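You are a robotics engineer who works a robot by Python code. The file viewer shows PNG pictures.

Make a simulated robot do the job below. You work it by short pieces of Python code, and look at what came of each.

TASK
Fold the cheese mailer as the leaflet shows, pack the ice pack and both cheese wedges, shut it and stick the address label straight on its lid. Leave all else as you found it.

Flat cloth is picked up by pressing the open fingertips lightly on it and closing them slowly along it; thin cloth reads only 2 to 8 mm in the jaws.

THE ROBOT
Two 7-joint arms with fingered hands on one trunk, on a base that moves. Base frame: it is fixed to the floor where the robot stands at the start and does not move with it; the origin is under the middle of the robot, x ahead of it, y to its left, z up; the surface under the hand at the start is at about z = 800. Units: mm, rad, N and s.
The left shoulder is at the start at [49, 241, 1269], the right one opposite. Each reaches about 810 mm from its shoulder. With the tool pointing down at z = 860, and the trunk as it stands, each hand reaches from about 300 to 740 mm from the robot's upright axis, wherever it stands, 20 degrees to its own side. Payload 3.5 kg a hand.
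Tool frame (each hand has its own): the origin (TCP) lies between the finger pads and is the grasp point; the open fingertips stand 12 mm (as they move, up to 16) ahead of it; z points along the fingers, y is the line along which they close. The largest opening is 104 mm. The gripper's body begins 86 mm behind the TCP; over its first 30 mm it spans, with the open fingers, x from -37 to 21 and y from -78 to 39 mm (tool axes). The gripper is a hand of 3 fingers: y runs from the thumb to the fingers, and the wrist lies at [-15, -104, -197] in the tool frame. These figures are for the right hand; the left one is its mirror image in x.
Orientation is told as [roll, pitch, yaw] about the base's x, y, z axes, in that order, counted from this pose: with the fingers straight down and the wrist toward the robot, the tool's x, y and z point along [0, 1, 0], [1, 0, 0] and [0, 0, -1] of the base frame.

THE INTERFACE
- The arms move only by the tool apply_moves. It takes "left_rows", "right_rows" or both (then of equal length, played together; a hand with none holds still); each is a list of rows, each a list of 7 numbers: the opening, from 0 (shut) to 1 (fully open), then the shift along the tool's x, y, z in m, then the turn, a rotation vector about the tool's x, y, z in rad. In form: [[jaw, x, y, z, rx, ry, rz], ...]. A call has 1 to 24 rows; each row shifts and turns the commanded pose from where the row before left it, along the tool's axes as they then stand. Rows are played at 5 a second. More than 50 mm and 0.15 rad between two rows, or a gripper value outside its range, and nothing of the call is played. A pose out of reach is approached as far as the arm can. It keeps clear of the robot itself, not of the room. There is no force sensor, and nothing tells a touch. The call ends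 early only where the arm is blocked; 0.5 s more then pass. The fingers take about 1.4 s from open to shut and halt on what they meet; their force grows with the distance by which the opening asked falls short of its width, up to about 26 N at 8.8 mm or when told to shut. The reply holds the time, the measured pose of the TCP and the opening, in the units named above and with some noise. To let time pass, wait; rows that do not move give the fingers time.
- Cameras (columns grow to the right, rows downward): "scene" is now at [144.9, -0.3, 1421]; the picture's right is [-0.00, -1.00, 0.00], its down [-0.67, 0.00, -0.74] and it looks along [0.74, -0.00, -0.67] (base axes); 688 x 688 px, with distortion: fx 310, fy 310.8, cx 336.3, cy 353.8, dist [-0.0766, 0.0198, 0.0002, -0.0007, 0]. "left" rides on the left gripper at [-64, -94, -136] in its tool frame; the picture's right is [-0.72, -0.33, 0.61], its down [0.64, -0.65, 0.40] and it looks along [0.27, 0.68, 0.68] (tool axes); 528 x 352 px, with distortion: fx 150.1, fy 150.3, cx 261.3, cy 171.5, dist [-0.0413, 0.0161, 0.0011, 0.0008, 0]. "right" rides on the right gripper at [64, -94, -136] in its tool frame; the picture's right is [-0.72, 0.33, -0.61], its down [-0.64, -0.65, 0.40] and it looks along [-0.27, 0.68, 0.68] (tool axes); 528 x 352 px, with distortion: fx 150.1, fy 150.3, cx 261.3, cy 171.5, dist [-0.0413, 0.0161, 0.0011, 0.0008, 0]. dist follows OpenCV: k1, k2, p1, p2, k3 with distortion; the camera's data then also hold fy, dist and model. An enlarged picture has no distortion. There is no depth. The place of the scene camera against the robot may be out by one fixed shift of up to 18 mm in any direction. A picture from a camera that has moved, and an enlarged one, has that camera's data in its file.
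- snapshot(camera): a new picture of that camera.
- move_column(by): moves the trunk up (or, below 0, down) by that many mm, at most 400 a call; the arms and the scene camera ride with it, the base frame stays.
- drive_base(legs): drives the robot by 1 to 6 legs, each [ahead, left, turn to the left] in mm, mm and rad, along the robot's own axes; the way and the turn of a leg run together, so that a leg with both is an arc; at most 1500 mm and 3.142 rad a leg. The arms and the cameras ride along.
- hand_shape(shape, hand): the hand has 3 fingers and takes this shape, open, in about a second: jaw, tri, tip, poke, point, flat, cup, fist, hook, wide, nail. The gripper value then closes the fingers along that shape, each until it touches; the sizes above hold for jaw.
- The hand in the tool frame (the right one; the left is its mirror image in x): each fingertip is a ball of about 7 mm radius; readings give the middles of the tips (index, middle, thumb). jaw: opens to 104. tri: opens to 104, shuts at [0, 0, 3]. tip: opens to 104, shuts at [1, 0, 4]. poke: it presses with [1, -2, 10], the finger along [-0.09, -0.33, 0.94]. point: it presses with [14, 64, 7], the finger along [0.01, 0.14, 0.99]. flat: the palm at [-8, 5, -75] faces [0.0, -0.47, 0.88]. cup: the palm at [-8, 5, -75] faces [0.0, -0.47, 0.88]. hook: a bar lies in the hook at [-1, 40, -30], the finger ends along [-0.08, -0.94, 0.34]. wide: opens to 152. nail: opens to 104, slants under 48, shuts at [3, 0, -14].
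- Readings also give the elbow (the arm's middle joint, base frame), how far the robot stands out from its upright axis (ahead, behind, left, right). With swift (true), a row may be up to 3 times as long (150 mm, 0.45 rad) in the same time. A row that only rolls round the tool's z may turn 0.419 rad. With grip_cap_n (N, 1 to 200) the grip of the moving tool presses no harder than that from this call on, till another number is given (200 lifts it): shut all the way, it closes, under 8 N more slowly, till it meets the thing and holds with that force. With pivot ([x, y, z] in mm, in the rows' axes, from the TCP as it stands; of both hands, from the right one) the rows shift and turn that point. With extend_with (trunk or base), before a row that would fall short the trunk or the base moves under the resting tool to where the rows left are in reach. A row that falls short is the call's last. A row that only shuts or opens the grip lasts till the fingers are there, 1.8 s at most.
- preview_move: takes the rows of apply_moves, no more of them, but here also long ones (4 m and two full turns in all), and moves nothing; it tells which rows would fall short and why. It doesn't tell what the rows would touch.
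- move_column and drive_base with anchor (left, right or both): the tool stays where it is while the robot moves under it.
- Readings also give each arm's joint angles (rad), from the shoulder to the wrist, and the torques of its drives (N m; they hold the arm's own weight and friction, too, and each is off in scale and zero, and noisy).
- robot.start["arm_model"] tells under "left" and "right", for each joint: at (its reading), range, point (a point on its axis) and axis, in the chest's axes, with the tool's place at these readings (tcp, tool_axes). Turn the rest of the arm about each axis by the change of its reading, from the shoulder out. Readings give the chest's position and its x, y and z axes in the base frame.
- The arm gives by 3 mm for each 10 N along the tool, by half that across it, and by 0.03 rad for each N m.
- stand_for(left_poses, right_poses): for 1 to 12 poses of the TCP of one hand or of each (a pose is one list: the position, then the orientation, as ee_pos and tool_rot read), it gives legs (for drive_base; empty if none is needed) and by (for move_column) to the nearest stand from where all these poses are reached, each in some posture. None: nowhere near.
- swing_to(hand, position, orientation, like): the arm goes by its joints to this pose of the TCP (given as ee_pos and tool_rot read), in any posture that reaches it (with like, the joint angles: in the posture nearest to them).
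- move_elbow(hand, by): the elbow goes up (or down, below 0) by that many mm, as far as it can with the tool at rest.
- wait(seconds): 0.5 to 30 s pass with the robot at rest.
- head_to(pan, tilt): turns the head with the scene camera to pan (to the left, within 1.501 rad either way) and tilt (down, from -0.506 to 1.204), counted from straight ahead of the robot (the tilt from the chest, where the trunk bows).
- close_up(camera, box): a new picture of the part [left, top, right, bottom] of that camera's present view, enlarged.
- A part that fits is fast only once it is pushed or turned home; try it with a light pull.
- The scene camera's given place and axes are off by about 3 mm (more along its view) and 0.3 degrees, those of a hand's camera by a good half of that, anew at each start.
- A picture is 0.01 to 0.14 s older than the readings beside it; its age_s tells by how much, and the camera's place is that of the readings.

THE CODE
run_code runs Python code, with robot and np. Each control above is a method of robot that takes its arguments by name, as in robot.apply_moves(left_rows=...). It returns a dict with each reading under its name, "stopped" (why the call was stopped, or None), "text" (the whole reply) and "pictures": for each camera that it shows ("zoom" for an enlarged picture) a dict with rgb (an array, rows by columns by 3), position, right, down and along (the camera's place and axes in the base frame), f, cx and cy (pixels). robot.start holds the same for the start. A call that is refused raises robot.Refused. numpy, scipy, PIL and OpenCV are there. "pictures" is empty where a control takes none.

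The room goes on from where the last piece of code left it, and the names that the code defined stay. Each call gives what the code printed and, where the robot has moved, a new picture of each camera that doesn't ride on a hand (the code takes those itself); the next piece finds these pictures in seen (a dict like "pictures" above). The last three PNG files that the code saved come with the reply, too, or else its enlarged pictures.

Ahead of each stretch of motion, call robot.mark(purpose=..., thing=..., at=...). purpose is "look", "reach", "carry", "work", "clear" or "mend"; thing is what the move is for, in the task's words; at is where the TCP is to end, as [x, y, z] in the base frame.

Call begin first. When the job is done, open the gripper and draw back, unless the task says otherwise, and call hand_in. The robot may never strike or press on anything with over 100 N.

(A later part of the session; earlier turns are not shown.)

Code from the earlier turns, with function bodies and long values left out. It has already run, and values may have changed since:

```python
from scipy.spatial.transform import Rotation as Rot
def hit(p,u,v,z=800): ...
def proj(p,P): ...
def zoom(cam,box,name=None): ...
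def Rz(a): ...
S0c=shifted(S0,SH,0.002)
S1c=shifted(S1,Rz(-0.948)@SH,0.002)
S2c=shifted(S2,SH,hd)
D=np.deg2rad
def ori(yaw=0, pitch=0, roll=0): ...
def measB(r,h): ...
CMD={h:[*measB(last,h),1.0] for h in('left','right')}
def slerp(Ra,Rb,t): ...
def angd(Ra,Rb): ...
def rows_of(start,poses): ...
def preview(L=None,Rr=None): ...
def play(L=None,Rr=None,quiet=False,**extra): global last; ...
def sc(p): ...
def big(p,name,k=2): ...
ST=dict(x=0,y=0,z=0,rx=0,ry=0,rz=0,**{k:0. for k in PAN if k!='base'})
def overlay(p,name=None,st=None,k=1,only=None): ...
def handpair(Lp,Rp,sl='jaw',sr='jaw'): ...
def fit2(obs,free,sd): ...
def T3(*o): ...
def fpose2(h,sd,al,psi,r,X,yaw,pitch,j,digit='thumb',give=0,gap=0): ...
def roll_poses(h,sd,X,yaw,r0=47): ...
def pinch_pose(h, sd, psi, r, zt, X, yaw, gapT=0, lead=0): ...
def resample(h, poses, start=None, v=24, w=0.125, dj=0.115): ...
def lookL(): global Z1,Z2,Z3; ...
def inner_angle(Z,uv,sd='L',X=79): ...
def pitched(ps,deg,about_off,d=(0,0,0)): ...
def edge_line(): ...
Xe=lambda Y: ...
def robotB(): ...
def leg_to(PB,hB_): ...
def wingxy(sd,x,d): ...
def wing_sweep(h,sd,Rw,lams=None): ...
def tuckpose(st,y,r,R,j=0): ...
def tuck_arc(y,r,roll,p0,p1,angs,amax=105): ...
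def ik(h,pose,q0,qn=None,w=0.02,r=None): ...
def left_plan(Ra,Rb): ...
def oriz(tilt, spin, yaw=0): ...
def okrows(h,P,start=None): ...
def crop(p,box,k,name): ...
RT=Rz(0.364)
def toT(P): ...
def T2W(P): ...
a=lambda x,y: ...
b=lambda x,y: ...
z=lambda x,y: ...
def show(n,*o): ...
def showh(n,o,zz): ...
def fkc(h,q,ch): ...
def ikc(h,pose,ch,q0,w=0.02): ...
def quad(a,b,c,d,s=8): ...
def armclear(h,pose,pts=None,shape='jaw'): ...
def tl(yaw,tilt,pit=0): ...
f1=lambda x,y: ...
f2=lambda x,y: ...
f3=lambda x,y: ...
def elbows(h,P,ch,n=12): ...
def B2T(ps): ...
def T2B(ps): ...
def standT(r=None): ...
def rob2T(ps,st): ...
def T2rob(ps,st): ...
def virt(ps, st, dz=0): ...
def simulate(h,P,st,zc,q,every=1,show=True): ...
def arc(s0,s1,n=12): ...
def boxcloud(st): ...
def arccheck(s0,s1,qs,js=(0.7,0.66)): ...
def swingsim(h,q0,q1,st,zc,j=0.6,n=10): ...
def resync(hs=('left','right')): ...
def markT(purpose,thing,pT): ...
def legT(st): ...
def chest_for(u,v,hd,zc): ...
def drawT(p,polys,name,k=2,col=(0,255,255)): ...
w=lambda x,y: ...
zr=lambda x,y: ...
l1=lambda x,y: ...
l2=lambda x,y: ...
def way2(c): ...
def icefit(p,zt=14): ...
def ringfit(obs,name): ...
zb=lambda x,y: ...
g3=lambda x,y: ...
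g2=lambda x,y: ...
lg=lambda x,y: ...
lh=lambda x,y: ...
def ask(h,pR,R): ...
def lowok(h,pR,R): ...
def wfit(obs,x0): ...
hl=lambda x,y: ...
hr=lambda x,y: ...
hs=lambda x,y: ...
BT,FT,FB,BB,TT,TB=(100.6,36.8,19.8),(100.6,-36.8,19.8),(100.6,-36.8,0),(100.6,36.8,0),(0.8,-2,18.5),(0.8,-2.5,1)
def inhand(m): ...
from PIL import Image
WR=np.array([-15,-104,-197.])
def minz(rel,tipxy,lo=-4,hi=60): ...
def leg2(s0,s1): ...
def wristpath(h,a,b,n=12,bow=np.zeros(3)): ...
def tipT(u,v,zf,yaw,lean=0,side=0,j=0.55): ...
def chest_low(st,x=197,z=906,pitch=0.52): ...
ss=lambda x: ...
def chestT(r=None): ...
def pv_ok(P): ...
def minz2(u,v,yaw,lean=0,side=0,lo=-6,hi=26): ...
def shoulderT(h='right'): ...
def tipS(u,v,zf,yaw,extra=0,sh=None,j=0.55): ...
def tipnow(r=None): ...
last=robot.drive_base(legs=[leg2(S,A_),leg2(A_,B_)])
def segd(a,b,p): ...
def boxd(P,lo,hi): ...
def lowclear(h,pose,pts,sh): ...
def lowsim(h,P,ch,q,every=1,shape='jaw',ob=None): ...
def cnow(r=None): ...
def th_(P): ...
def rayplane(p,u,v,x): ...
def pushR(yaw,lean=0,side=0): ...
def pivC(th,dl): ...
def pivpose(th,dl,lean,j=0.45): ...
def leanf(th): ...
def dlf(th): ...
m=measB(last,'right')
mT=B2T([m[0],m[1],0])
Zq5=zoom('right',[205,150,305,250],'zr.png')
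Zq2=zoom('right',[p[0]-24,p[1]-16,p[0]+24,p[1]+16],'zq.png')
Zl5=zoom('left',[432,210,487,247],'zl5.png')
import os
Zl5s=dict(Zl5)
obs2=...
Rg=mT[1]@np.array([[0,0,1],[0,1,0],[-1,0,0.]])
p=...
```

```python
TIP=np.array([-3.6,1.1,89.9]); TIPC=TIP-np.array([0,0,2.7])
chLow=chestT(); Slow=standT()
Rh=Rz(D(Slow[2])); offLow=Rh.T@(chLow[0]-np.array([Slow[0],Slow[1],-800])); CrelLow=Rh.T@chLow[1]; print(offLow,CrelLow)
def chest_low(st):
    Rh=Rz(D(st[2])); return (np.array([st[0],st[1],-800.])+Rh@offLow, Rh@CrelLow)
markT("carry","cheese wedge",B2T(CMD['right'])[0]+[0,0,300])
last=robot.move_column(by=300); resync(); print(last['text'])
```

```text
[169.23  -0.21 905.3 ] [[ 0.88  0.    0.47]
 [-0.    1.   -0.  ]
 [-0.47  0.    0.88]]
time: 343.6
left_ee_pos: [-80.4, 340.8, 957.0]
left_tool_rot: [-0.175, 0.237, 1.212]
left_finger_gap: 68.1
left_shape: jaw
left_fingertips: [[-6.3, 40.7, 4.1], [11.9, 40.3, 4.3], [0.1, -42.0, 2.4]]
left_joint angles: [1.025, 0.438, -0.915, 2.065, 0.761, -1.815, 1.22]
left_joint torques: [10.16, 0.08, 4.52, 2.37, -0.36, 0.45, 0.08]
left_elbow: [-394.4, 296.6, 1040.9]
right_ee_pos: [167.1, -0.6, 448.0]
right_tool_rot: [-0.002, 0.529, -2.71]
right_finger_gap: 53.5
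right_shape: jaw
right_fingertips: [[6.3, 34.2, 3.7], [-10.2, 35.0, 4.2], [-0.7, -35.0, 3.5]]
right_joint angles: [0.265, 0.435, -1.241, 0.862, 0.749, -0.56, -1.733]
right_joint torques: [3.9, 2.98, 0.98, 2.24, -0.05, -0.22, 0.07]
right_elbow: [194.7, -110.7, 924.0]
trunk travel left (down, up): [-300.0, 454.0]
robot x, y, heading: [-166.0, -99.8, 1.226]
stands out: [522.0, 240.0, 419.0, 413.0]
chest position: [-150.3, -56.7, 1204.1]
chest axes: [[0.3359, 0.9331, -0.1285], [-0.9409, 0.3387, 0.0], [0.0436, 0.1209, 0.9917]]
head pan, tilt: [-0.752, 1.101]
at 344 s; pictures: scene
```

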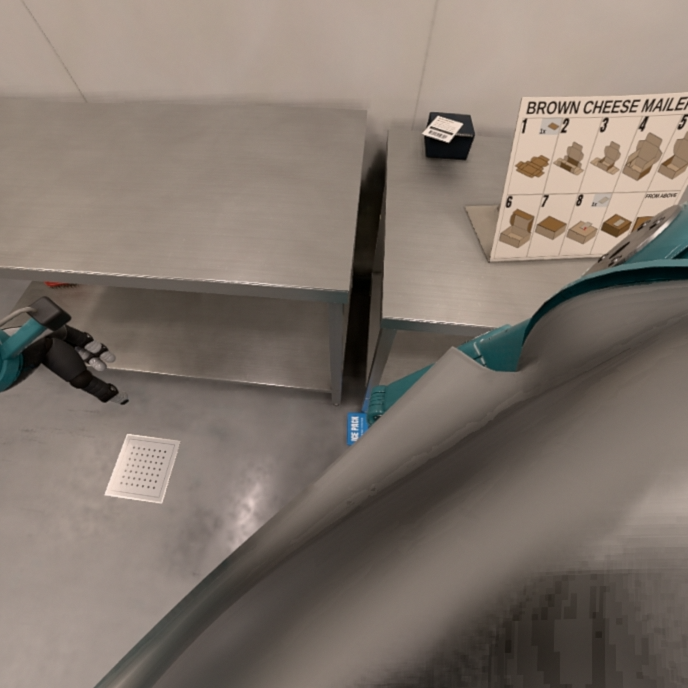

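```python
def calib():
    global offN,CrelN
    c=chestT(); s=standT(); Rh=Rz(D(s[2])); offN=Rh.T@(c[0]-np.array([s[0],s[1],-800])); CrelN=Rh.T@c[1]
def chest_at(st):
    Rh=Rz(D(st[2])); return (np.array([st[0],st[1],-800.])+Rh@offN, Rh@CrelN)
calib(); ZC=1204; off_=offN-np.array([0,0,800.]); Crel=CrelN
S=standT(); print(chest_for(*S,ZC)[0],chestT()[0])
cR=B2T(CMD['right']); cL=B2T(CMD['left'])
tR=rob2T([np.array([450,-150,135.]),ori(0,0,91.5),0.45],S)
Rd0=pushR(S[2]+180,10); dy=(3.7-(S[2]+180))%360; print(dy)
wa=cR[0]+cR[1]@WR; wb=tR[0]+tR[1]@WR; PR=[]
for t in np.linspace(0,1,17)[1:]:
    s=1-t
    R=Rz(D(dy*np.clip((s-0.12)/0.88,0,1)))@slerp(tR[1],Rd0,min(1,s/0.65))
    w_=wa+(wb-wa)*t+np.array([-25,10,0.])*4*t*(1-t)
    PR.append([w_-R@WR,R,0.45])
for x in PR[1::2]:
    xr=T2rob(x,S); print(np.round(xr[0]+[0,0,800]),np.round(xr[0]+xr[1]@TIP+[0,0,800]),np.round(x[0]+x[1]@TIP))
lowsim('right',PR,chestT(),last['right_joint angles'],every=2)
print(T2rob(cL,S)[0], handpair(T2B(cL),T2B(tR)))
Rb=resample('right',[T2B(x) for x in PR],v=46,w=0.146); print(len(Rb), robot.preview_move(right_rows=rows_of(CMD['right'],Rb[:24]))['text'][:60])
```

```text
[-447.19   24.16  404.  ] [-447.04   24.03  404.1 ]
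134.31103805972302
[ 213. -276.  479.] [ 235. -314.  400.] [ -86.  -37. -400.]
[ 223. -275.  509.] [ 231. -318.  431.] [ -85.  -42. -369.]
[ 224. -268.  541.] [ 213. -310.  462.] [-104.  -51. -338.]
[ 200. -216.  590.] [ 157. -231.  512.] [-200.  -42. -288.]
[ 228. -153.  659.] [ 174. -128.  591.] [-267.   38. -209.]
[ 305. -113.  743.] [265. -50. 692.] [-267.  158. -108.]
[ 409. -124.  837.] [401. -38. 810.] [-187.  269.   10.]
[ 450. -150.  935.] [451. -60. 934.] [-138.  293.  134.]
0 [ 0.23  0.48 -1.17  0.99  0.69 -0.62 -1.54] 0.0 el [-137. -163.  925.] {}
2 [ 0.17  0.55 -1.03  1.19  0.61 -0.73 -1.2 ] 0.0 el [-131. -186.  932.] {}
4 [ 0.11  0.59 -0.88  1.35  0.56 -0.83 -0.9 ] 0.0 el [-130. -203.  938.] {'top': ('flange', 67)}
6 [ 0.07  0.61 -0.75  1.48  0.77 -1.01 -0.65] 0.0 el [-130. -216.  942.] {'top': ('flange', 51)}
8 [ 0.01  0.6  -0.59  1.58  1.07 -1.1  -0.41] 0.0 el [-136. -224.  943.] {'top': ('flange', 33), 'ntop': ('flange', 62)}
10 [-0.03  0.55 -0.4   1.66  1.35 -1.08 -0.19] 0.0 el [-149. -226.  938.] {'top': ('flange', 23), 'ntop': ('flange', 47)}
12 [-0.04  0.46 -0.19  1.72  1.55 -0.96  0.01] 0.0 el [-166. -216.  928.] {'top': ('flange', 30), 'ntop': ('flange', 46)}
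14 [-0.01  0.37 -0.02  1.75  1.75 -0.89  0.1 ] 0.0 el [-176. -195.  919.] {'top': ('flange', 53), 'ntop': ('flange', 60)}
15 [ 0.03  0.34  0.05  1.76  1.87 -0.91  0.12] 0.0 el [-175. -183.  916.] {'top': ('flange', 68)}
[443.6   68.36 157.  ] (np.float64(194.0), np.str_('itip'), np.str_('itip'))
24 every row is in reach
right fingertips at the last pose, as
at 344 s; pictures: scene
```

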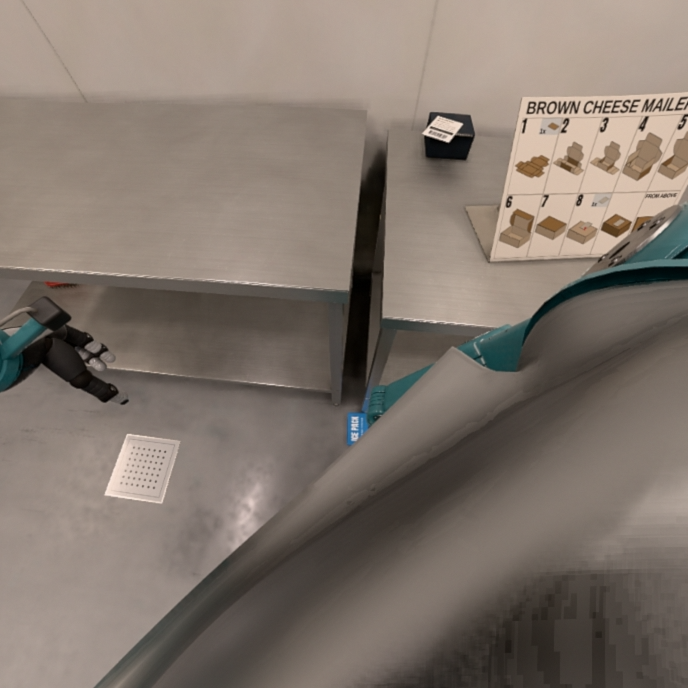

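```python
S2_=(-600,-1040,0)
for s in arc(S,S2_,8): print(np.round(s))
SA=(-640,-500,22)
print([np.round(s).tolist() for s in list(arc(S,SA,4))+list(arc(SA,S2_,4))])
```

```text
[-477.  -11.   49.]
[-443. -140.   43.]
[-423. -272.   37.]
[-417. -405.   31.]
[-426. -539.   25.]
[-449. -670.   19.]
[-486. -799.   12.]
[-536. -922.    6.]
[ -600. -1040.    -0.]
[[-477.0, -11.0, 49.0], [-495.0, -139.0, 43.0], [-529.0, -265.0, 36.0], [-578.0, -386.0, 29.0], [-640.0, -500.0, 22.0], [-640.0, -500.0, 22.0], [-611.0, -633.0, 16.0], [-594.0, -768.0, 11.0], [-590.0, -904.0, 6.0], [-600.0, -1040.0, 0.0]]
at 344 s; pictures: none, as the robot has not moved
```

```python
markT("carry","cheese wedge",[-340,-1320,-352])
last=robot.drive_base(legs=[leg2(S,SA),leg2(SA,S2_)]); resync()
print(last['stopped'],standT(),last['right_finger_gap'])
last=robot.head_to(pan=-0.55,tilt=0.62)
```

```text
None (np.float64(-595.2635895239895), np.float64(-1026.535600447941), np.float64(0.34377467707849424)) 53.5
at 351 s; pictures: scene
```

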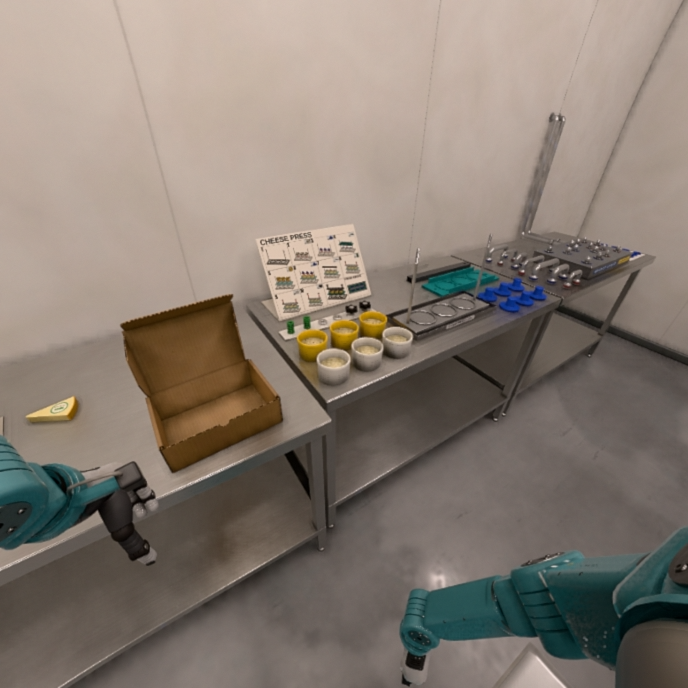

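```python
Zk=sc(zoom('scene',[380,215,560,395],'zk.png'))
Zk2=sc(zoom('scene',[395,235,505,345],'zk2.png'))
Zk3=sc(zoom('scene',[255,215,380,340],'zk3.png'))
```

```text
at 351 s; pictures: zk.png, zk2.png, zk3.png
```

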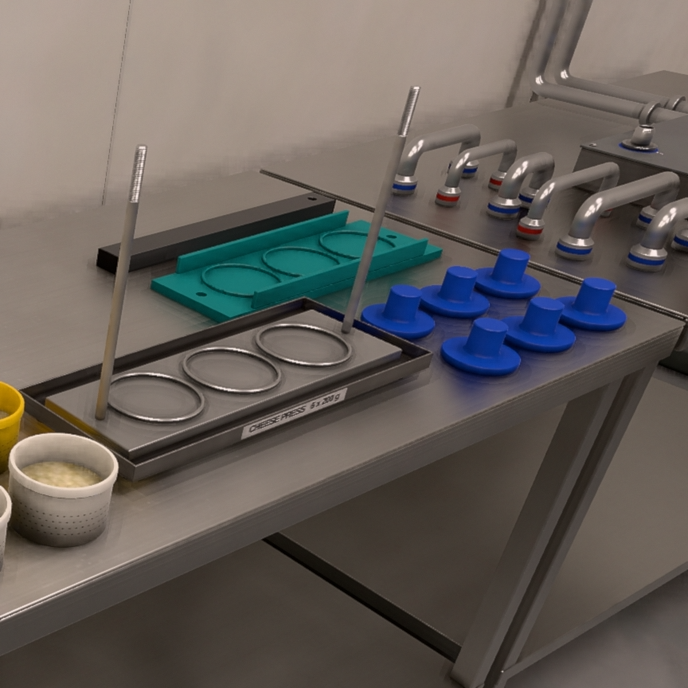

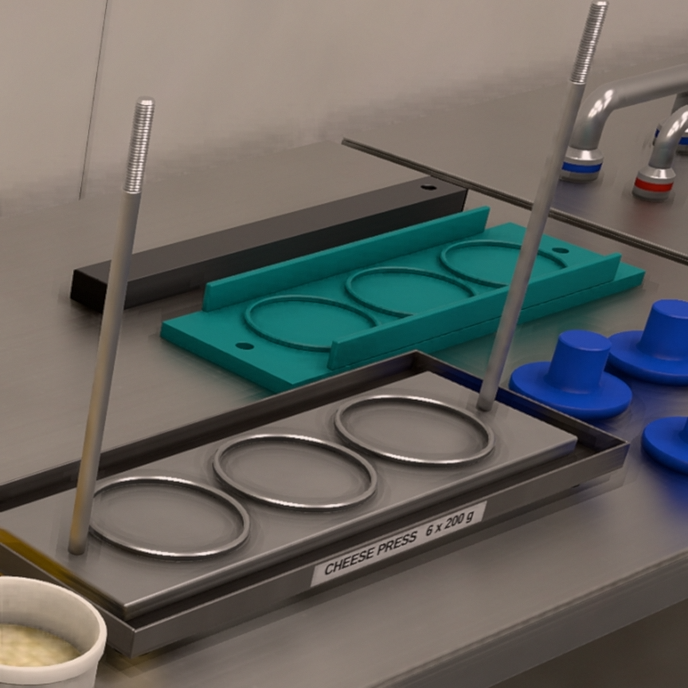

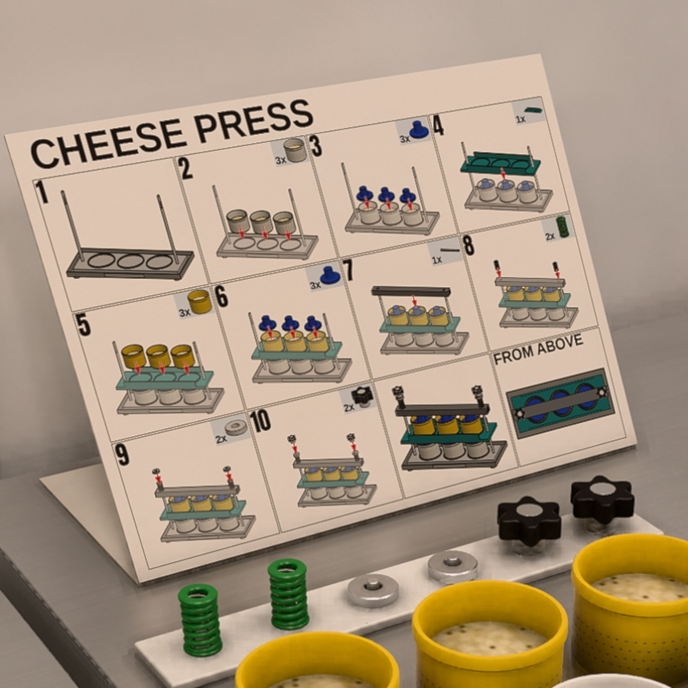

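```python
S=standT(); calib(); cR=B2T(CMD['right']); cL=B2T(CMD['left'])
print('bar',[np.round(toT(hit(Zk2,u,v,800+z))) for u,v,z in [(71,299,0),(101,313,0),(466,210,0),(74,270,28),(104,283,28),(468,188,28),(436,176,28)]])
Sw=(-440,-850,10)
Rplace=ori(-25,0,77); print(Rplace)
tR=rob2T([np.array([490,-70,140.]),ori(-35,0,77),0.45],S)
Rd0=pushR(S[2]+180-35,10); dy=(np.degrees(np.arctan2(cR[1][1,1],cR[1][0,1]))-(S[2]-35))%360; print(dy, angd(Rz(D(dy))@Rd0,cR[1]))
wa=cR[0]+cR[1]@WR; wb=tR[0]+tR[1]@WR; PR=[]
for t in np.linspace(0,1,17)[1:]:
    s=1-t
    R=Rz(D(dy*s))@slerp(tR[1],Rd0,min(1,s/0.55))
    w_=wa+(wb-wa)*t+np.array([75,-25,0.])*4*t*(1-t)
    PR.append([w_-R@WR,R,0.45])
for x in PR[1::2]:
    xr=T2rob(x,S); print(np.round(xr[0]+[0,0,800]),np.round(xr[0]+xr[1]@TIP+[0,0,800]))
OBT={'top':((0,-3000,-50),(700,5,0))}
lowsim('right',PR,chestT(),last['right_joint angles'],every=3,ob=OBT)
tL=rob2T([np.array([400,270,230.]),ori(0,0,0),0.66],S); PL=wristpath('left',cL,tL,6)
lowsim('left',PL,chestT(),last['left_joint angles'],every=3,ob=OBT)
Rb=resample('right',[T2B(x) for x in PR],v=46,w=0.147); Lb=resample('left',[T2B(x) for x in PL],v=20)
print(len(Rb),len(Lb)); print(preview(Lb,Rb[:24])[:60])
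```

```text
bar [array([  584., -2080.,     0.]), array([  550., -2081.,     0.]), array([  556., -2513.,     0.]), array([  576., -2072.,    28.]), array([  544., -2074.,    28.]), array([  543., -2488.,    28.]), array([  578., -2489.,    28.])]
[[ 0.1   0.91  0.41]
 [ 0.2  -0.42  0.88]
 [ 0.97  0.   -0.22]]
169.41589873769115 0.005209365304610715
[ 241. -278.  485.] [ 262. -317.  407.]
[ 271. -270.  522.] [ 276. -313.  444.]
[ 294. -257.  560.] [ 283. -299.  481.]
[ 295. -215.  601.] [ 263. -242.  521.]
[ 307. -126.  661.] [ 264. -111.  584.]
[364. -55. 741.] [337.  -1. 675.]
[439. -34. 836.] [448.  41. 788.]
[490. -70. 940.] [541.   0. 916.]
0 [ 0.27  0.48 -1.17  0.97  0.74 -0.64 -1.57] 0.0 el [ -480. -1384.   926.] {}
3 [ 0.26  0.53 -0.96  1.22  0.66 -0.85 -1.03] 0.0 el [ -479. -1402.   934.] {}
6 [ 0.22  0.52 -0.76  1.43  0.54 -1.06 -0.48] 0.0 el [ -485. -1403.   934.] {}
9 [ 0.12  0.4  -0.49  1.65  0.78 -1.18  0.02] 0.0 el [ -508. -1375.   919.] {}
12 [ 0.    0.13 -0.24  1.88  0.72 -0.99  0.49] 0.0 el [ -542. -1302.   900.] {}
15 [-0.12 -0.32 -0.06  2.12  0.42 -0.63  0.7 ] 0.0 el [ -576. -1173.   917.] {}
0 [ 1.02  0.54 -0.87  2.16  0.79 -1.84  1.2 ] 0.0 el [-313. -651. 1045.] {}
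3 [ 0.96  0.88 -0.7   2.4   0.89 -1.81  1.11] 0.0 el [-367. -568. 1078.] {}
5 [ 0.87  1.18 -0.52  2.49  1.01 -1.65  1.03] 0.9 el [-430. -515. 1123.] {}
26 12
24 rows: every row is in reach
left fingertips at the last pose, as now bent (base frame): [[401.0, -686.0, 1026.0], [394.0, -671.0, 1026.0], [321.0, -711.0, 1027.0]]
right fingertips at the last pose, as now bent (base frame): [[573.0, -958.0, 887.0], [573.0, -965.0, 871.0], [504.0, -961.0, 885.0]]
every row is in reach
left fingertips at the last pose, as n
at 351 s; pictures: scene
```

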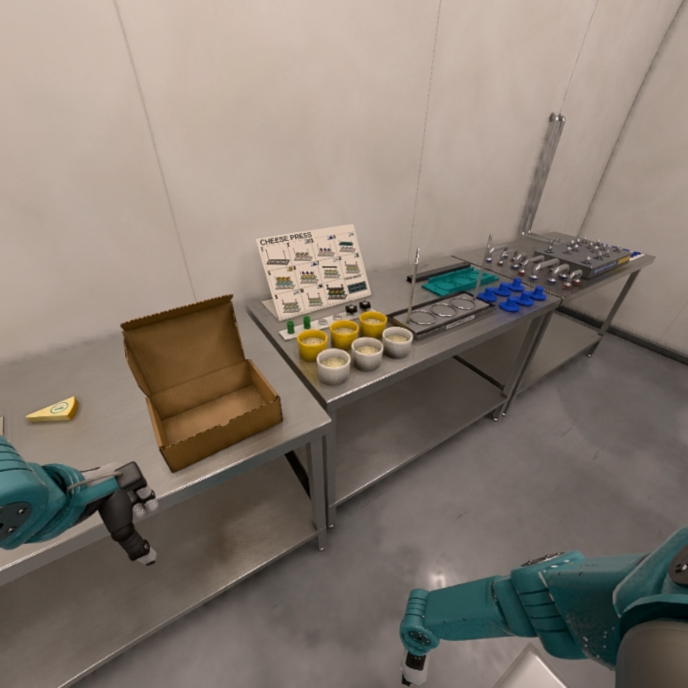

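```python
Sw=(-462,-835,20)
tR=rob2T([np.array([500,-165,120.]),ori(-40,0,77),0.45],S)
Rd0=pushR(S[2]+180-40,10); dy=(np.degrees(np.arctan2(cR[1][1,1],cR[1][0,1]))-(S[2]-40))%360
wa=cR[0]+cR[1]@WR; wb=tR[0]+tR[1]@WR; PR=[]
for t in np.linspace(0,1,17)[1:]:
    s=1-t
    R=Rz(D(dy*s))@slerp(tR[1],Rd0,min(1,s/0.6))
    w_=wa+(wb-wa)*t+np.array([60,-10,0.])*4*t*(1-t)
    PR.append([w_-R@WR,R,0.45])
print(min(np.hypot(*(T2rob(x,S)[0]+T2rob(x,S)[1]@TIP)[:2]) for x in PR))
qRe=lowsim('right',PR,chestT(),last['right_joint angles'],every=5,ob=OBT)
tL=rob2T([np.array([455,215,190.]),ori(0,0,0),0.66],S); PL=wristpath('left',cL,tL,6)
qLe=lowsim('left',PL,chestT(),last['left_joint angles'],every=5,ob=OBT)
Rb=resample('right',[T2B(x) for x in PR],v=46,w=0.147); Lb=resample('left',[T2B(x) for x in PL],v=14)
print(len(Rb),len(Lb)); pv=preview(Lb,Rb[:24]); assert 'every row' in pv[:40]
arccheck(S,Sw,(qLe,qRe),(0.66,0.45))
```

```text
284.2390998457584
0 [ 0.27  0.48 -1.17  0.97  0.74 -0.63 -1.56] 0.0 el [ -482. -1384.   925.] {}
5 [ 0.2   0.56 -0.8   1.36  0.59 -0.95 -0.66] 0.0 el [ -493. -1411.   937.] {}
10 [ 0.03  0.41 -0.35  1.7   0.94 -1.04  0.14] 0.0 el [ -532. -1381.   920.] {}
15 [-0.1  -0.16  0.12  2.08  0.63 -0.6   0.69] 0.0 el [ -572. -1225.   904.] {}
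0 [ 1.02  0.51 -0.9   2.11  0.76 -1.81  1.19] 0.0 el [-310. -660. 1044.] {}
5 [ 0.97  0.89 -0.78  2.31  0.75 -1.7   1.03] 0.0 el [-367. -567. 1079.] {}
26 11
24 rows: every row is in reach
left fingertips at the last pose, as now bent (base frame): [[472.0, -718.0, 986.0], [465.0, -702.0, 986.0], [392.0, -742.0, 987.0]]
right fingertips at the last pose, as now bent (base frame): [[612.0, -1034.0, 870.0], [611.0, -1040.0, 854.0], [542.0, -1031.0, 868.0]]
[ -595 -1027     0] [{}, {}]
[ -582 -1013     2] [{}, {'box': ('mtip', 103)}]
[-569 -998    4] [{}, {'box': ('mtip', 85)}]
[-556 -983    5] [{}, {'box': ('mtip', 67)}]
[-544 -968    7] [{}, {'box': ('mtip', 51), 'tab': ('mtip', 101)}]
[-532 -953    9] [{}, {'box': ('mtip', 37), 'tab': ('mtip', 101)}]
[-520 -937   10] [{}, {'box': ('mtip', 26), 'tab': ('mtip', 101)}]
[-509 -920   12] [{}, {'box': ('mtip', 21), 'tab': ('mtip', 101)}]
[-499 -904   13] [{}, {'box': ('middle', 21), 'tab': ('mtip', 101)}]
[-489 -887   15] [{}, {'box': ('middle', 27), 'tab': ('mtip', 101)}]
[-480 -870   17] [{}, {'box': ('palm', 23), 'tab': ('mtip', 101)}]
[-471 -853   18] [{}, {'box': ('palm', 36), 'tab': ('mtip', 101)}]
[-462 -835   20] [{}, {'box': ('palm', 61), 'tab': ('mtip', 101)}]
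at 351 s; pictures: scene
```

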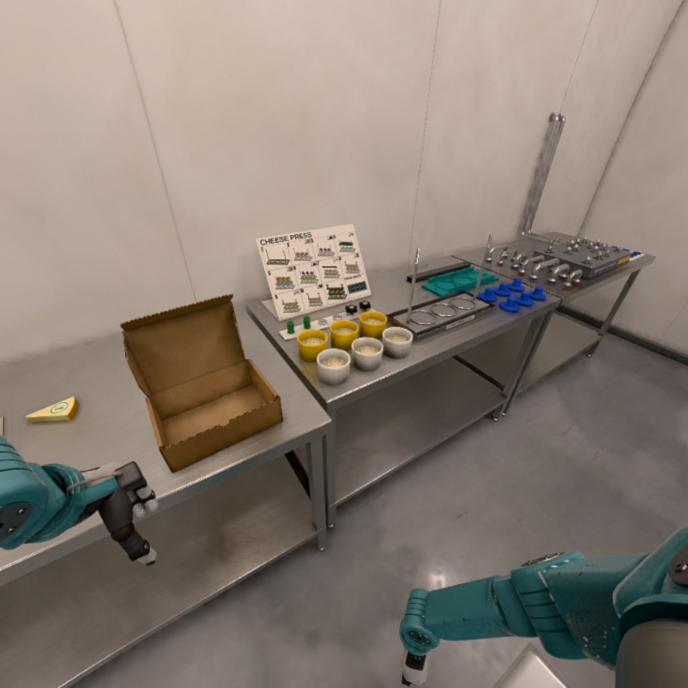

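```python
tR=rob2T([np.array([505,-175,165.]),ori(-40,0,77),0.45],S)
wb=tR[0]+tR[1]@WR; PR=[]
for t in np.linspace(0,1,17)[1:]:
    s=1-t
    R=Rz(D(dy*s))@slerp(tR[1],Rd0,min(1,s/0.6))
    w_=wa+(wb-wa)*t+np.array([60,-15,0.])*4*t*(1-t)
    PR.append([w_-R@WR,R,0.45])
Rb=resample('right',[T2B(x) for x in PR],v=46,w=0.147); print(len(Rb))
pv=robot.preview_move(right_rows=rows_of(CMD['right'],Rb[:24]))['text']; assert 'every row' in pv[:40]
markT("carry","cheese wedge",[100,-805,35])
play(Lb,Rb)
last=robot.drive_base(legs=[leg2(standT(),Sw)]); resync()
print(last['stopped'],standT(),last['right_finger_gap'],last['right_fingertips'],B2T(CMD['right'])[0])
last=robot.head_to(pan=-0.4,tilt=0.8)
```

```text
26
left tcp [-270.53  302.46  190.9 ] err [ 0.06 -0.45  0.9 ] rot err deg [-0.16  0.3   0.29] gap 68.1 q [ 0.96  0.87 -0.76  2.31  0.74 -1.71  1.03]
right tcp [-240.66  -88.99  163.8 ] err [ 1.66  0.28 -1.2 ] rot err deg [ 0.04  0.12 -0.16] gap 53.4 q [-0.05  0.12 -0.02  2.2   0.33 -0.63  1.25]
None (np.float64(-462.9806171572193), np.float64(-836.0497342483402), np.float64(20.28270594763114)) 53.3 [[6.3, 34.2, 3.7], [-12.7, 35.4, 4.3], [-0.8, -35.0, 3.8]] [  72.23 -820.47  163.9 ]
at 361 s; pictures: scene
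```

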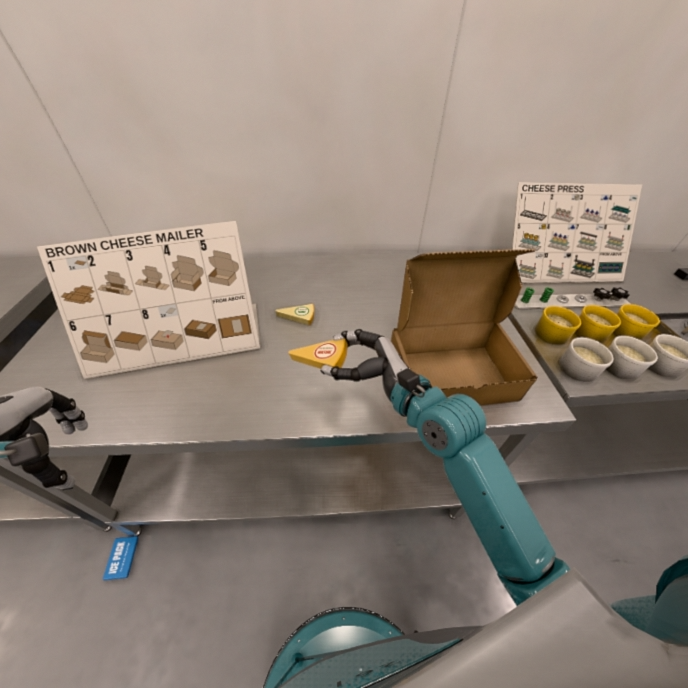

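```python
calib(); cR=B2T(CMD['right'])
OBT={'top':((5,-3000,-50),(700,5,0)),'box':((55,-1225,0),(240,-972,90))}
for tl_ in (13,10,8):
    R=ori(-20,0,90-tl_); z=13.5*np.cos(D(tl_))+89*np.sin(D(tl_))+1
    ps=[np.array([85,-795,z]),R,0.45]
    print(tl_,z); lowsim('right',wristpath('right',cR,ps,5)+[[ps[0],R,0.85]],chestT(),last['right_joint angles'],every=9,ob=OBT)
```

```text
13 34.17463971120466
0 [-0.07  0.12 -0.04  2.11  0.33 -0.53  1.23] 0.0 el [ -336. -1080.   903.] {'box': ('palm', 65)}
5 [-0.02  0.15 -0.16  1.71  0.37 -0.15  1.18] 0.0 el [ -321. -1079.   902.] {'top': ('mtip', 15), 'box': ('palm', 66)}
10 29.749592478021608
0 [-0.07  0.12 -0.04  2.11  0.34 -0.51  1.23] 0.0 el [ -336. -1081.   903.] {'box': ('palm', 64)}
5 [-0.01  0.18 -0.19  1.65  0.4  -0.05  1.2 ] 0.0 el [ -316. -1086.   903.] {'top': ('palm', 9), 'box': ('palm', 66)}
8 26.755024913457024
0 [-0.08  0.13 -0.05  2.1   0.35 -0.5   1.23] 0.0 el [ -337. -1082.   903.] {'box': ('palm', 64)}
5 [-0.    0.19 -0.22  1.61  0.42  0.02  1.23] 0.0 el [ -311. -1089.   904.] {'top': ('palm', 3), 'box': ('palm', 66)}
at 361 s; pictures: none, as the robot has not moved
```

```python
R=ori(-13,0,78); z=13.5*np.cos(D(12))+89*np.sin(D(12))+0.5
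ps=[np.array([85,-790,z]),R,0.45]
P=wristpath('right',cR,[ps[0]+[0,0,22],R,0.45],4)+[[ps[0]+[0,0,8],R,0.45],ps]
lowsim('right',P,chestT(),last['right_joint angles'],every=9,ob=OBT)
markT("carry","cheese wedge",ps[0]); play(None,[T2B(x) for x in P])
zd=np.array([R[0,2],R[1,2],0]); zd/=np.linalg.norm(zd)
P=[[ps[0],R,0.57],[ps[0],R,0.69],[ps[0],R,0.80],[ps[0]+[0,0,6],R,0.86],[ps[0]-zd*10+[0,0,30],R,0.86],[ps[0]-zd*18+[0,0,65],R,0.86]]
markT("clear","cheese wedge",P[-1][0]); play(None,[T2B(x) for x in P])
Zs=sc(zoom('scene',[240,290,420,470],'zs.png'))
```

```text
0 [-0.06  0.16 -0.06  2.09  0.38 -0.51  1.22] 0.0 el [ -328. -1090.   904.] {'box': ('palm', 65)}
5 [ 0.06  0.34 -0.31  1.64  0.54 -0.07  1.2 ] 0.0 el [ -281. -1121.   914.] {'top': ('mtip', 13), 'box': ('flange', 54)}
left tcp [-216.75  636.    189.5 ] err [-0.04 -0.09  0.1 ] rot err deg [0. 0. 0.] gap 68.1 q [ 0.96  0.87 -0.76  2.31  0.74 -1.71  1.03]
right tcp [-42.75 307.47  31.7 ] err [ 0.48 -0.68 -0.51] rot err deg [-0.03 -0.23  0.11] gap 53.7 q [ 0.06  0.35 -0.32  1.64  0.5  -0.06  1.24]
left tcp [-216.75  636.    189.4 ] err [-0.04 -0.09  0.  ] rot err deg [0. 0. 0.] gap 68.1 q [ 0.96  0.87 -0.76  2.31  0.74 -1.71  1.03]
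right tcp [-47.99 291.07  96.  ] err [ 0.36  0.18 -1.21] rot err deg [-0.23 -0.11 -0.01] gap 88.8 q [-0.01  0.35 -0.19  1.91  0.49 -0.3   1.26]
at 365 s; pictures: scene, zs.png
```

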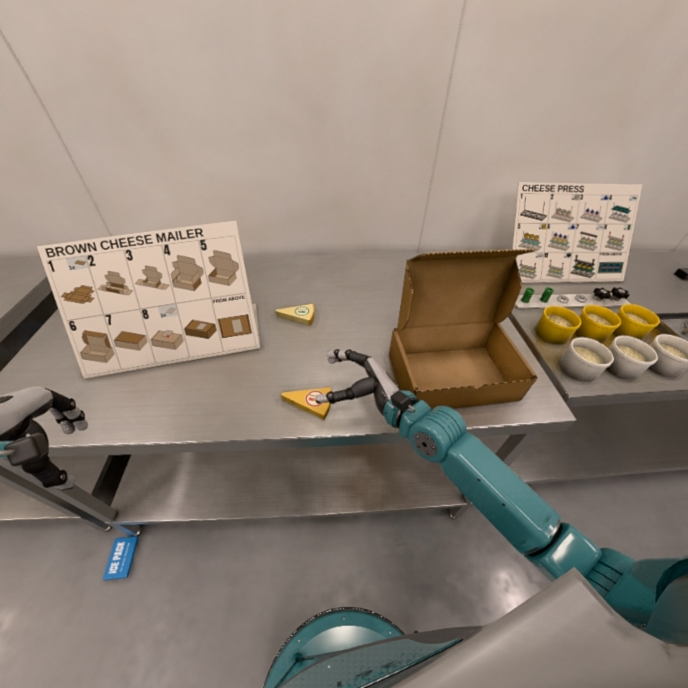

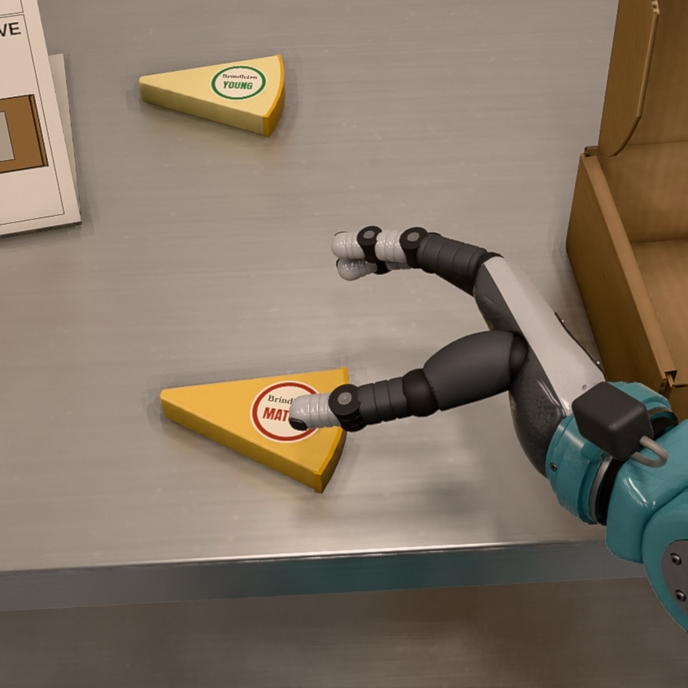

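```python
print(ST)
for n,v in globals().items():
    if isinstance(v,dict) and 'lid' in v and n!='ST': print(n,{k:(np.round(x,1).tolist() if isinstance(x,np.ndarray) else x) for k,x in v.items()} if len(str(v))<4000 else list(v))
Zb=sc(zoom('scene',[370,235,550,415],'zb.png')); overlay(Zb,'zb2.png')
```

```text
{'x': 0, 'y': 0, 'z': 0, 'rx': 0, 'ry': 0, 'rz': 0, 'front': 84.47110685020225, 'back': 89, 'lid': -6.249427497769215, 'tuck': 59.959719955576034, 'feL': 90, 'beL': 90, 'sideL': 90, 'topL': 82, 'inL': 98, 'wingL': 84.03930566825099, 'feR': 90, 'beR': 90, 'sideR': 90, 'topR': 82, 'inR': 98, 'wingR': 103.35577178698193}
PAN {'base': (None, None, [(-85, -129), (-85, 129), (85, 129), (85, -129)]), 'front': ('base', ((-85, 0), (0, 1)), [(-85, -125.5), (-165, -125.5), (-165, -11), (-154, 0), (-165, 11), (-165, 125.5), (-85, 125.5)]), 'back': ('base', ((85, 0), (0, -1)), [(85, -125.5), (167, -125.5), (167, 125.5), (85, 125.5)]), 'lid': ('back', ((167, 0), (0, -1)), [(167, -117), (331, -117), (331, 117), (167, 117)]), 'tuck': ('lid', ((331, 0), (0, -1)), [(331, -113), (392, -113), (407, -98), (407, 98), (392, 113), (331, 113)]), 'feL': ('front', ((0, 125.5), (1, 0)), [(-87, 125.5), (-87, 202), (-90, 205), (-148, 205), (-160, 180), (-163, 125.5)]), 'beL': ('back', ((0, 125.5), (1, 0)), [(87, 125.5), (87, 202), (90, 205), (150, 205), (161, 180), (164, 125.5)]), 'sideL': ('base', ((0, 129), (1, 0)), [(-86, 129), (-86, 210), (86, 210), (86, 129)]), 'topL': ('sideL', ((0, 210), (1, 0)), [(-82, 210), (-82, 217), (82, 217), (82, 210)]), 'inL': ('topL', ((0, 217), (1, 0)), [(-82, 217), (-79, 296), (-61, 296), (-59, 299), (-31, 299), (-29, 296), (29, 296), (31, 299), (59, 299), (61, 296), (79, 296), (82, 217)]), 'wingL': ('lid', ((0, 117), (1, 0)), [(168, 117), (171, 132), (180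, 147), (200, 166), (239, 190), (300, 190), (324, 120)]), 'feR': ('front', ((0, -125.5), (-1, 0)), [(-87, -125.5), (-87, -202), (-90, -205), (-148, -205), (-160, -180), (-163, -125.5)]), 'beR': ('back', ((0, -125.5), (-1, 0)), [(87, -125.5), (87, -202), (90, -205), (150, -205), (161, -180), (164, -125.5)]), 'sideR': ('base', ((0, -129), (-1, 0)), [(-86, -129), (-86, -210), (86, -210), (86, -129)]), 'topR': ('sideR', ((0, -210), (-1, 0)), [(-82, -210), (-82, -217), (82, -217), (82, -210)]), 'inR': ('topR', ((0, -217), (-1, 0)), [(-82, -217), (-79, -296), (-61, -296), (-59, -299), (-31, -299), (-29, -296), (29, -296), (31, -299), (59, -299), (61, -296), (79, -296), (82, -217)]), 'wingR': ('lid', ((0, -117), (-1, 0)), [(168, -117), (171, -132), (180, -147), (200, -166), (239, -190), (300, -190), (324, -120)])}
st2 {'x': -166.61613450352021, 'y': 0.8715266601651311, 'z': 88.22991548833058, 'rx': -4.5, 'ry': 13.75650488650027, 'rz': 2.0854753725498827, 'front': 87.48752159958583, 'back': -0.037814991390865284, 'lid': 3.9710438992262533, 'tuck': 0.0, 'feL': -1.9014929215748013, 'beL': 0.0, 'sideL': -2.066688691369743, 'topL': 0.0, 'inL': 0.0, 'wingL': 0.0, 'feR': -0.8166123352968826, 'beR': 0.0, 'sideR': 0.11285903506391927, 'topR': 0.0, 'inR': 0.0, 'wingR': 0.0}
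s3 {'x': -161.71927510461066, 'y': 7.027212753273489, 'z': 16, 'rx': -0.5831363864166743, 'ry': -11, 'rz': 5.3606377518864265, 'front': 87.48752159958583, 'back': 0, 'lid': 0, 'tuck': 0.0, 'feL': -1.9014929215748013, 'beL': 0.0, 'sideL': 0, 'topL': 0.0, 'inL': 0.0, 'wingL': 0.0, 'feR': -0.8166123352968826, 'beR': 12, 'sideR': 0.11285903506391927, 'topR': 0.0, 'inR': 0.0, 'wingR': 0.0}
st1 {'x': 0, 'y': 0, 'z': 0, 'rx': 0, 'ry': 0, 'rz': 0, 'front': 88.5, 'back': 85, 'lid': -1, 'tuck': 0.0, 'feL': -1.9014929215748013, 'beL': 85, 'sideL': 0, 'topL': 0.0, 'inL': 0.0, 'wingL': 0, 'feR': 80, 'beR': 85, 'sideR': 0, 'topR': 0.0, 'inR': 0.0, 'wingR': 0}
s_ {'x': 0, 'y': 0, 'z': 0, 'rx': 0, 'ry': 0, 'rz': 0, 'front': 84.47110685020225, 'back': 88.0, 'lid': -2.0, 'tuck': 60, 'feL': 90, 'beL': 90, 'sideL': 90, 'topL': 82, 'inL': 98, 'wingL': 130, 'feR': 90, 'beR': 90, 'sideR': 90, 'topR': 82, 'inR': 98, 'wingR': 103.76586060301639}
at 365 s; pictures: zb.png, zb2.png
```

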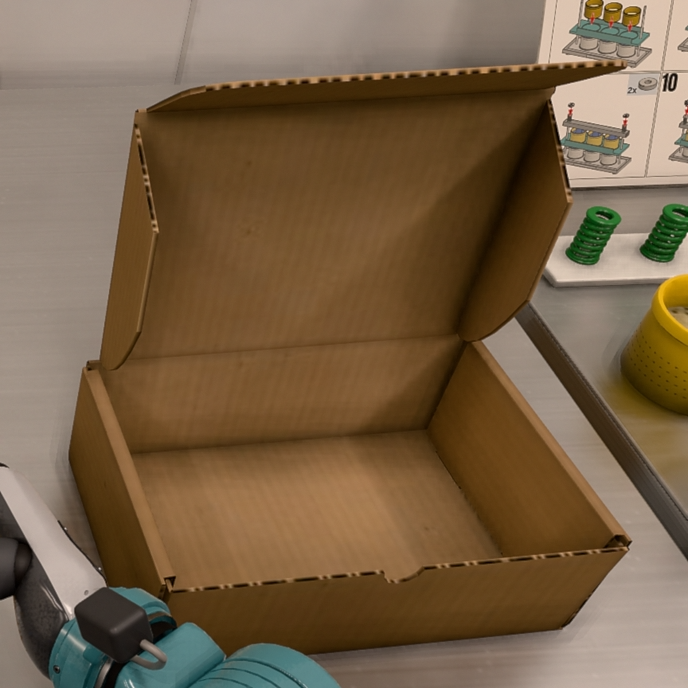

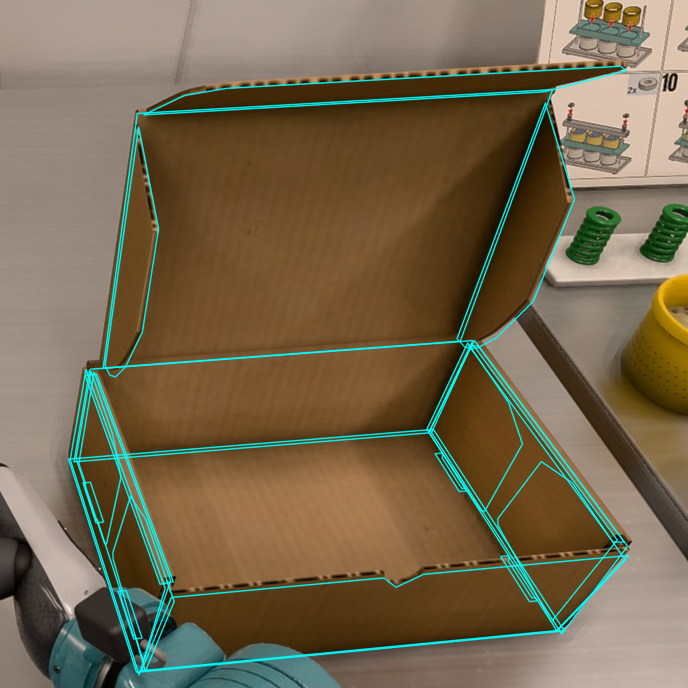

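```python
def lowok2(h,pR,R):
    ok,t=lowok(h,np.array(pR,float),R); return ok
for X in (360,390,420,450):
    row=[]
    for h,sg in (('left',1),('right',-1)):
        zs=[z for z in (140,146,152,158,170) if lowok2(h,[X-43.5,sg*101,z],ori(0,3,0))]
        row.append(zs[0] if zs else None)
    print(X,row)
St=(-110-400,-25,0)
for h,sg in (('left',1),('right',-1)):
    ps=rob2T([np.array([356,sg*101,152-800.]),ori(0,3,0),0.8],St)
    print(h,ikc(h,ps,chest_low(St),np.array([0.5,0.0,0,0.6,0,0.3,0])))
print(last['left_joint angles'],last['right_joint angles'])
```

```text
360 [170, 170]
390 [170, 170]
420 [170, 170]
450 [170, 170]
left (array([ 0.29, -0.31,  0.25,  0.64, -0.04,  0.3 , -0.36]), 0.0)
right (array([ 0.29, -0.31,  0.25,  0.64, -0.04,  0.3 , -0.36]), 0.0)
[0.956, 0.874, -0.763, 2.311, 0.745, -1.712, 1.028] [-0.005, 0.353, -0.187, 1.909, 0.494, -0.297, 1.262]
at 365 s; pictures: scene
```

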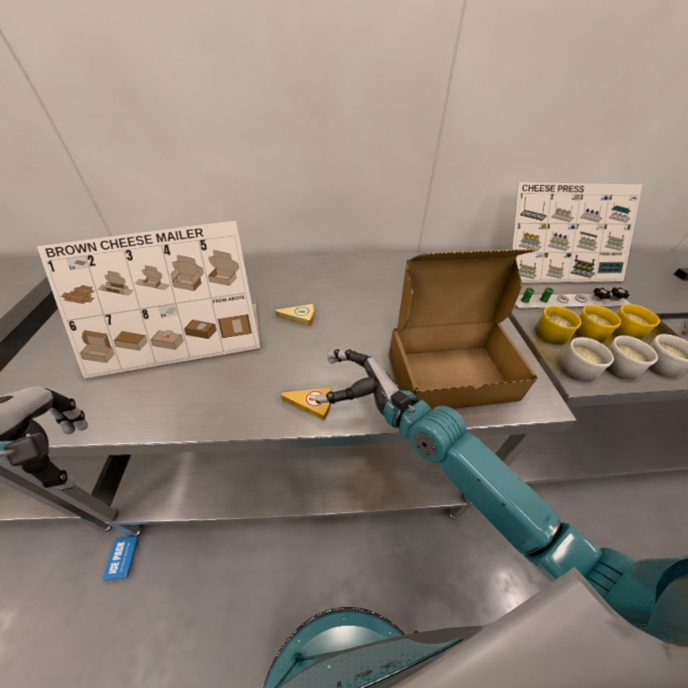

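```python
print(lowok('right',np.array([356,-101,170.]),ori(0,3,0))[1][-230:])
def lowmin(h,x,y,R,lo=110,hi=230):
    if not lowok2(h,[x,y,hi],R): return None
    while hi-lo>2:
        m=(lo+hi)/2
        if lowok2(h,[x,y,m],R): hi=m
        else: lo=m
    return hi
for y,roll in ((-101,0),(-101,10),(-101,20),(-124,0),(-240,0)):
    print(y,roll,[(x,lowmin('right',x,y,ori(0,0,roll))) for x in (310,350,390,430)])
```

```text
nd 0.733 rad; no clear posture reaches the last pose from here; it does with the base 71.0 mm ahead and 71.0 to the left and the trunk moved by -300.0; with extend_with the robot looks for a place from which the rows are in reach)
-101 0 [(310, 158.75), (350, 160.625), (390, 158.75), (430, 158.75)]
-101 10 [(310, 164.375), (350, 164.375), (390, 164.375), (430, 166.25)]
-101 20 [(310, 177.5), (350, 175.625), (390, 175.625), (430, 179.375)]
-124 0 [(310, 158.75), (350, 158.75), (390, 158.75), (430, 158.75)]
-240 0 [(310, 164.375), (350, 158.75), (390, 158.75), (430, 158.75)]
at 365 s; pictures: scene
```

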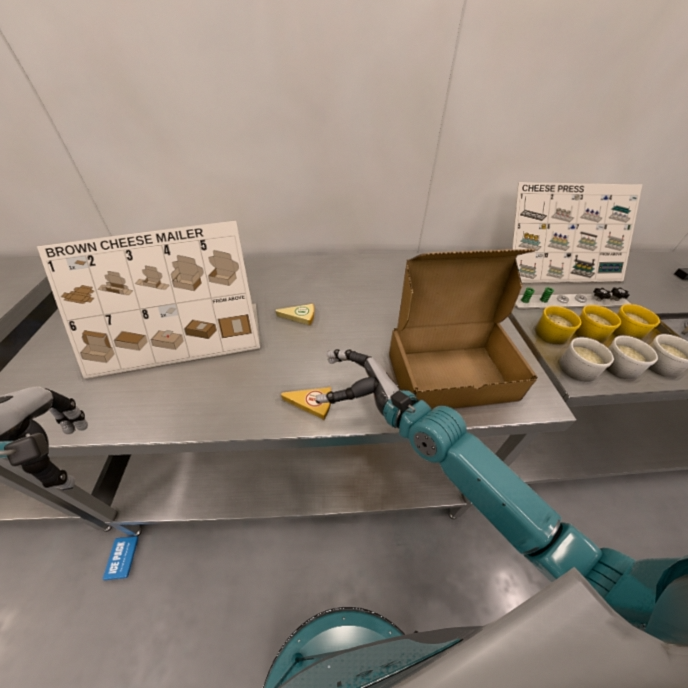

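```python
S=standT()
def wposeT(ps):
    p=T2W(ps[0]); Rw_=np.array([T2W(ps[1][:,i])-T2W(np.zeros(3)) for i in range(3)]).T
    M=Rw_@np.array([[0,1,0],[1,0,0],[0,0,-1.]]).T
    return [float(x) for x in p]+[float(x) for x in Rot.from_matrix(M).as_euler('xyz')]
m=measB(last,'right'); print(np.round(wposeT(B2T([m[0],m[1],0])),3),last['right_ee_pos'],last['right_tool_rot'])
for x in (320,360,400):
  for z in (145,152,165,185):
    L_=[wposeT(rob2T([np.array([x,101,z-800.]),ori(0,3,0),0],S))]; R_=[wposeT(rob2T([np.array([x,-101,z-800.]),ori(0,3,0),0],S))]
    r=robot.stand_for(left_poses=L_,right_poses=R_); print(x,z,r.get('legs'),r.get('by'))
```

```text
[ 639.4  -645.5   896.      1.36   -0.      0.14] [639.4, -645.5, 896.0] [1.358, -0.003, 0.137]
320 145 None None
320 152 None None
320 165 None None
320 185 None None
360 145 None None
360 152 None None
360 165 None None
360 185 None None
400 145 None None
400 152 None None
400 165 None None
400 185 None None
at 365 s; pictures: scene
```

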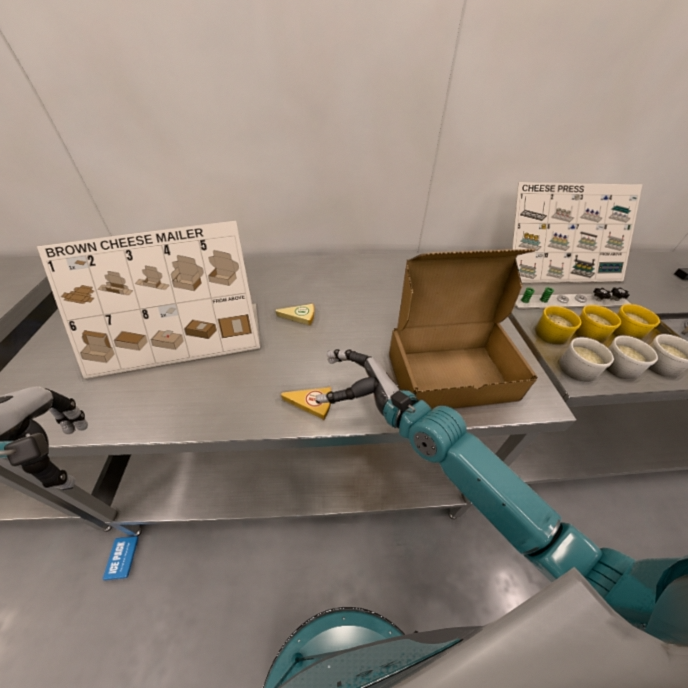

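```python
print(r['text'][:300], list(r.keys()))
def lowok3(h,pR,R):
    t=lowok(h,np.array(pR,float),R)[1]; return 'is in reach with the trunk moved' in t, t
def lowmin3(h,x,y,R,lo=110,hi=270):
    if not lowok3(h,[x,y,hi],R)[0]: return None
    while hi-lo>2:
        m=(lo+hi)/2
        if lowok3(h,[x,y,m],R)[0]: hi=m
        else: lo=m
    return round(hi),lowok3(h,[x,y,hi],R)[1].split('trunk moved by')[1][:7]
for y in (-101,-240):
    print(y,[(x,lowmin3('right',x,y,ori(0,0,0))) for x in (310,350,390,430)])
for z in (200,230,300):
    L_=[wposeT(rob2T([np.array([370,101,z-800.]),ori(0,3,0),0],S))]; R_=[wposeT(rob2T([np.array([370,-101,z-800.]),ori(0,3,0),0],S))]
    print(z,robot.stand_for(left_poses=L_,right_poses=R_)['text'][:200])
```

```text
legs: None
by: None ['stopped', 'text', 'legs', 'by', 'pictures']
-101 [(310, (180, ' -250.0')), (350, (184, ' -250.0')), (390, (192, ' -250.0')), (430, (201, ' -250.0'))]
-240 [(310, (166, ' -250.0')), (350, (171, ' -250.0')), (390, (179, ' -250.0')), (430, (189, ' -250.0'))]
200 legs: None
by: None
230 legs: None
by: None
300 legs: []
by: -200.0
at 365 s; pictures: scene
```

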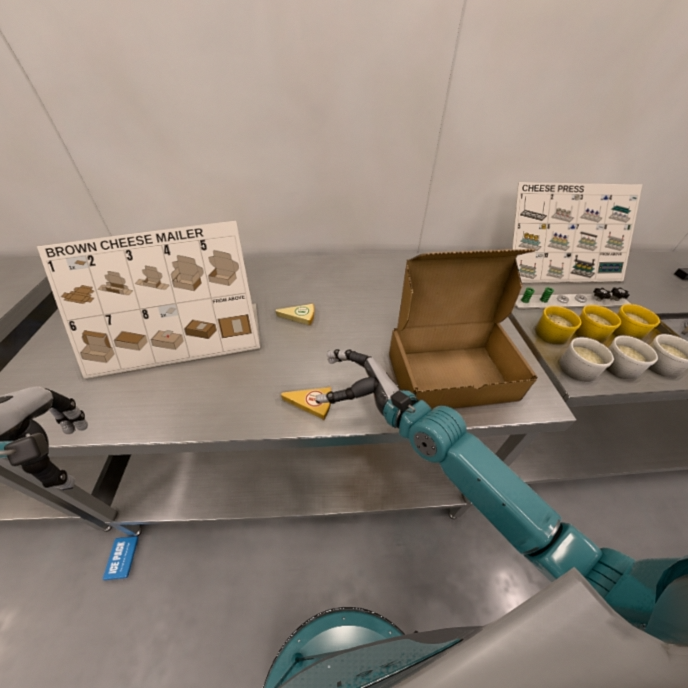

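```python
Ze=sc(zoom('scene',[420,360,590,460],'ze.png'))
Sg=(-520,-1095,0.8); chg=chest_at(Sg)
for h,sg in (('left',1),('right',-1)):
    for yaw,y in ((0,101),(-15,131)):
        ps=rob2T([np.array([520,sg*y,42.]),ori(sg*yaw,90,0),1],Sg)
        for seed in ([0.5,0.1,0,1.0,0,1.0,0],[0.5,0.4,-0.5,1.0,0.5,1.0,0]):
            print(h,yaw,ikc(h,ps,chg,np.array(seed,float)))
```

```text
left 0 (array([ 0.18, -0.21, -0.09,  0.92, -0.04,  1.23, -0.22]), 0.0)
left 0 (array([ 0.24, -0.02, -0.52,  0.92,  0.45,  1.28, -0.44]), 0.0)
left -15 (array([ 0.18,  0.  , -0.19,  0.99, -0.05,  1.18,  0.07]), 0.0)
left -15 (array([ 0.26,  0.19, -0.6 ,  0.99,  0.43,  1.22, -0.16]), 0.0)
right 0 (array([ 0.18, -0.21, -0.1 ,  0.92, -0.04,  1.23, -0.21]), 0.0)
right 0 (array([ 0.24, -0.02, -0.52,  0.92,  0.45,  1.27, -0.43]), 0.0)
right -15 (array([ 0.19,  0.01, -0.19,  0.99, -0.05,  1.18,  0.08]), 0.0)
right -15 (array([ 0.26,  0.2 , -0.6 ,  0.99,  0.43,  1.22, -0.15]), 0.0)
at 365 s; pictures: ze.png
```

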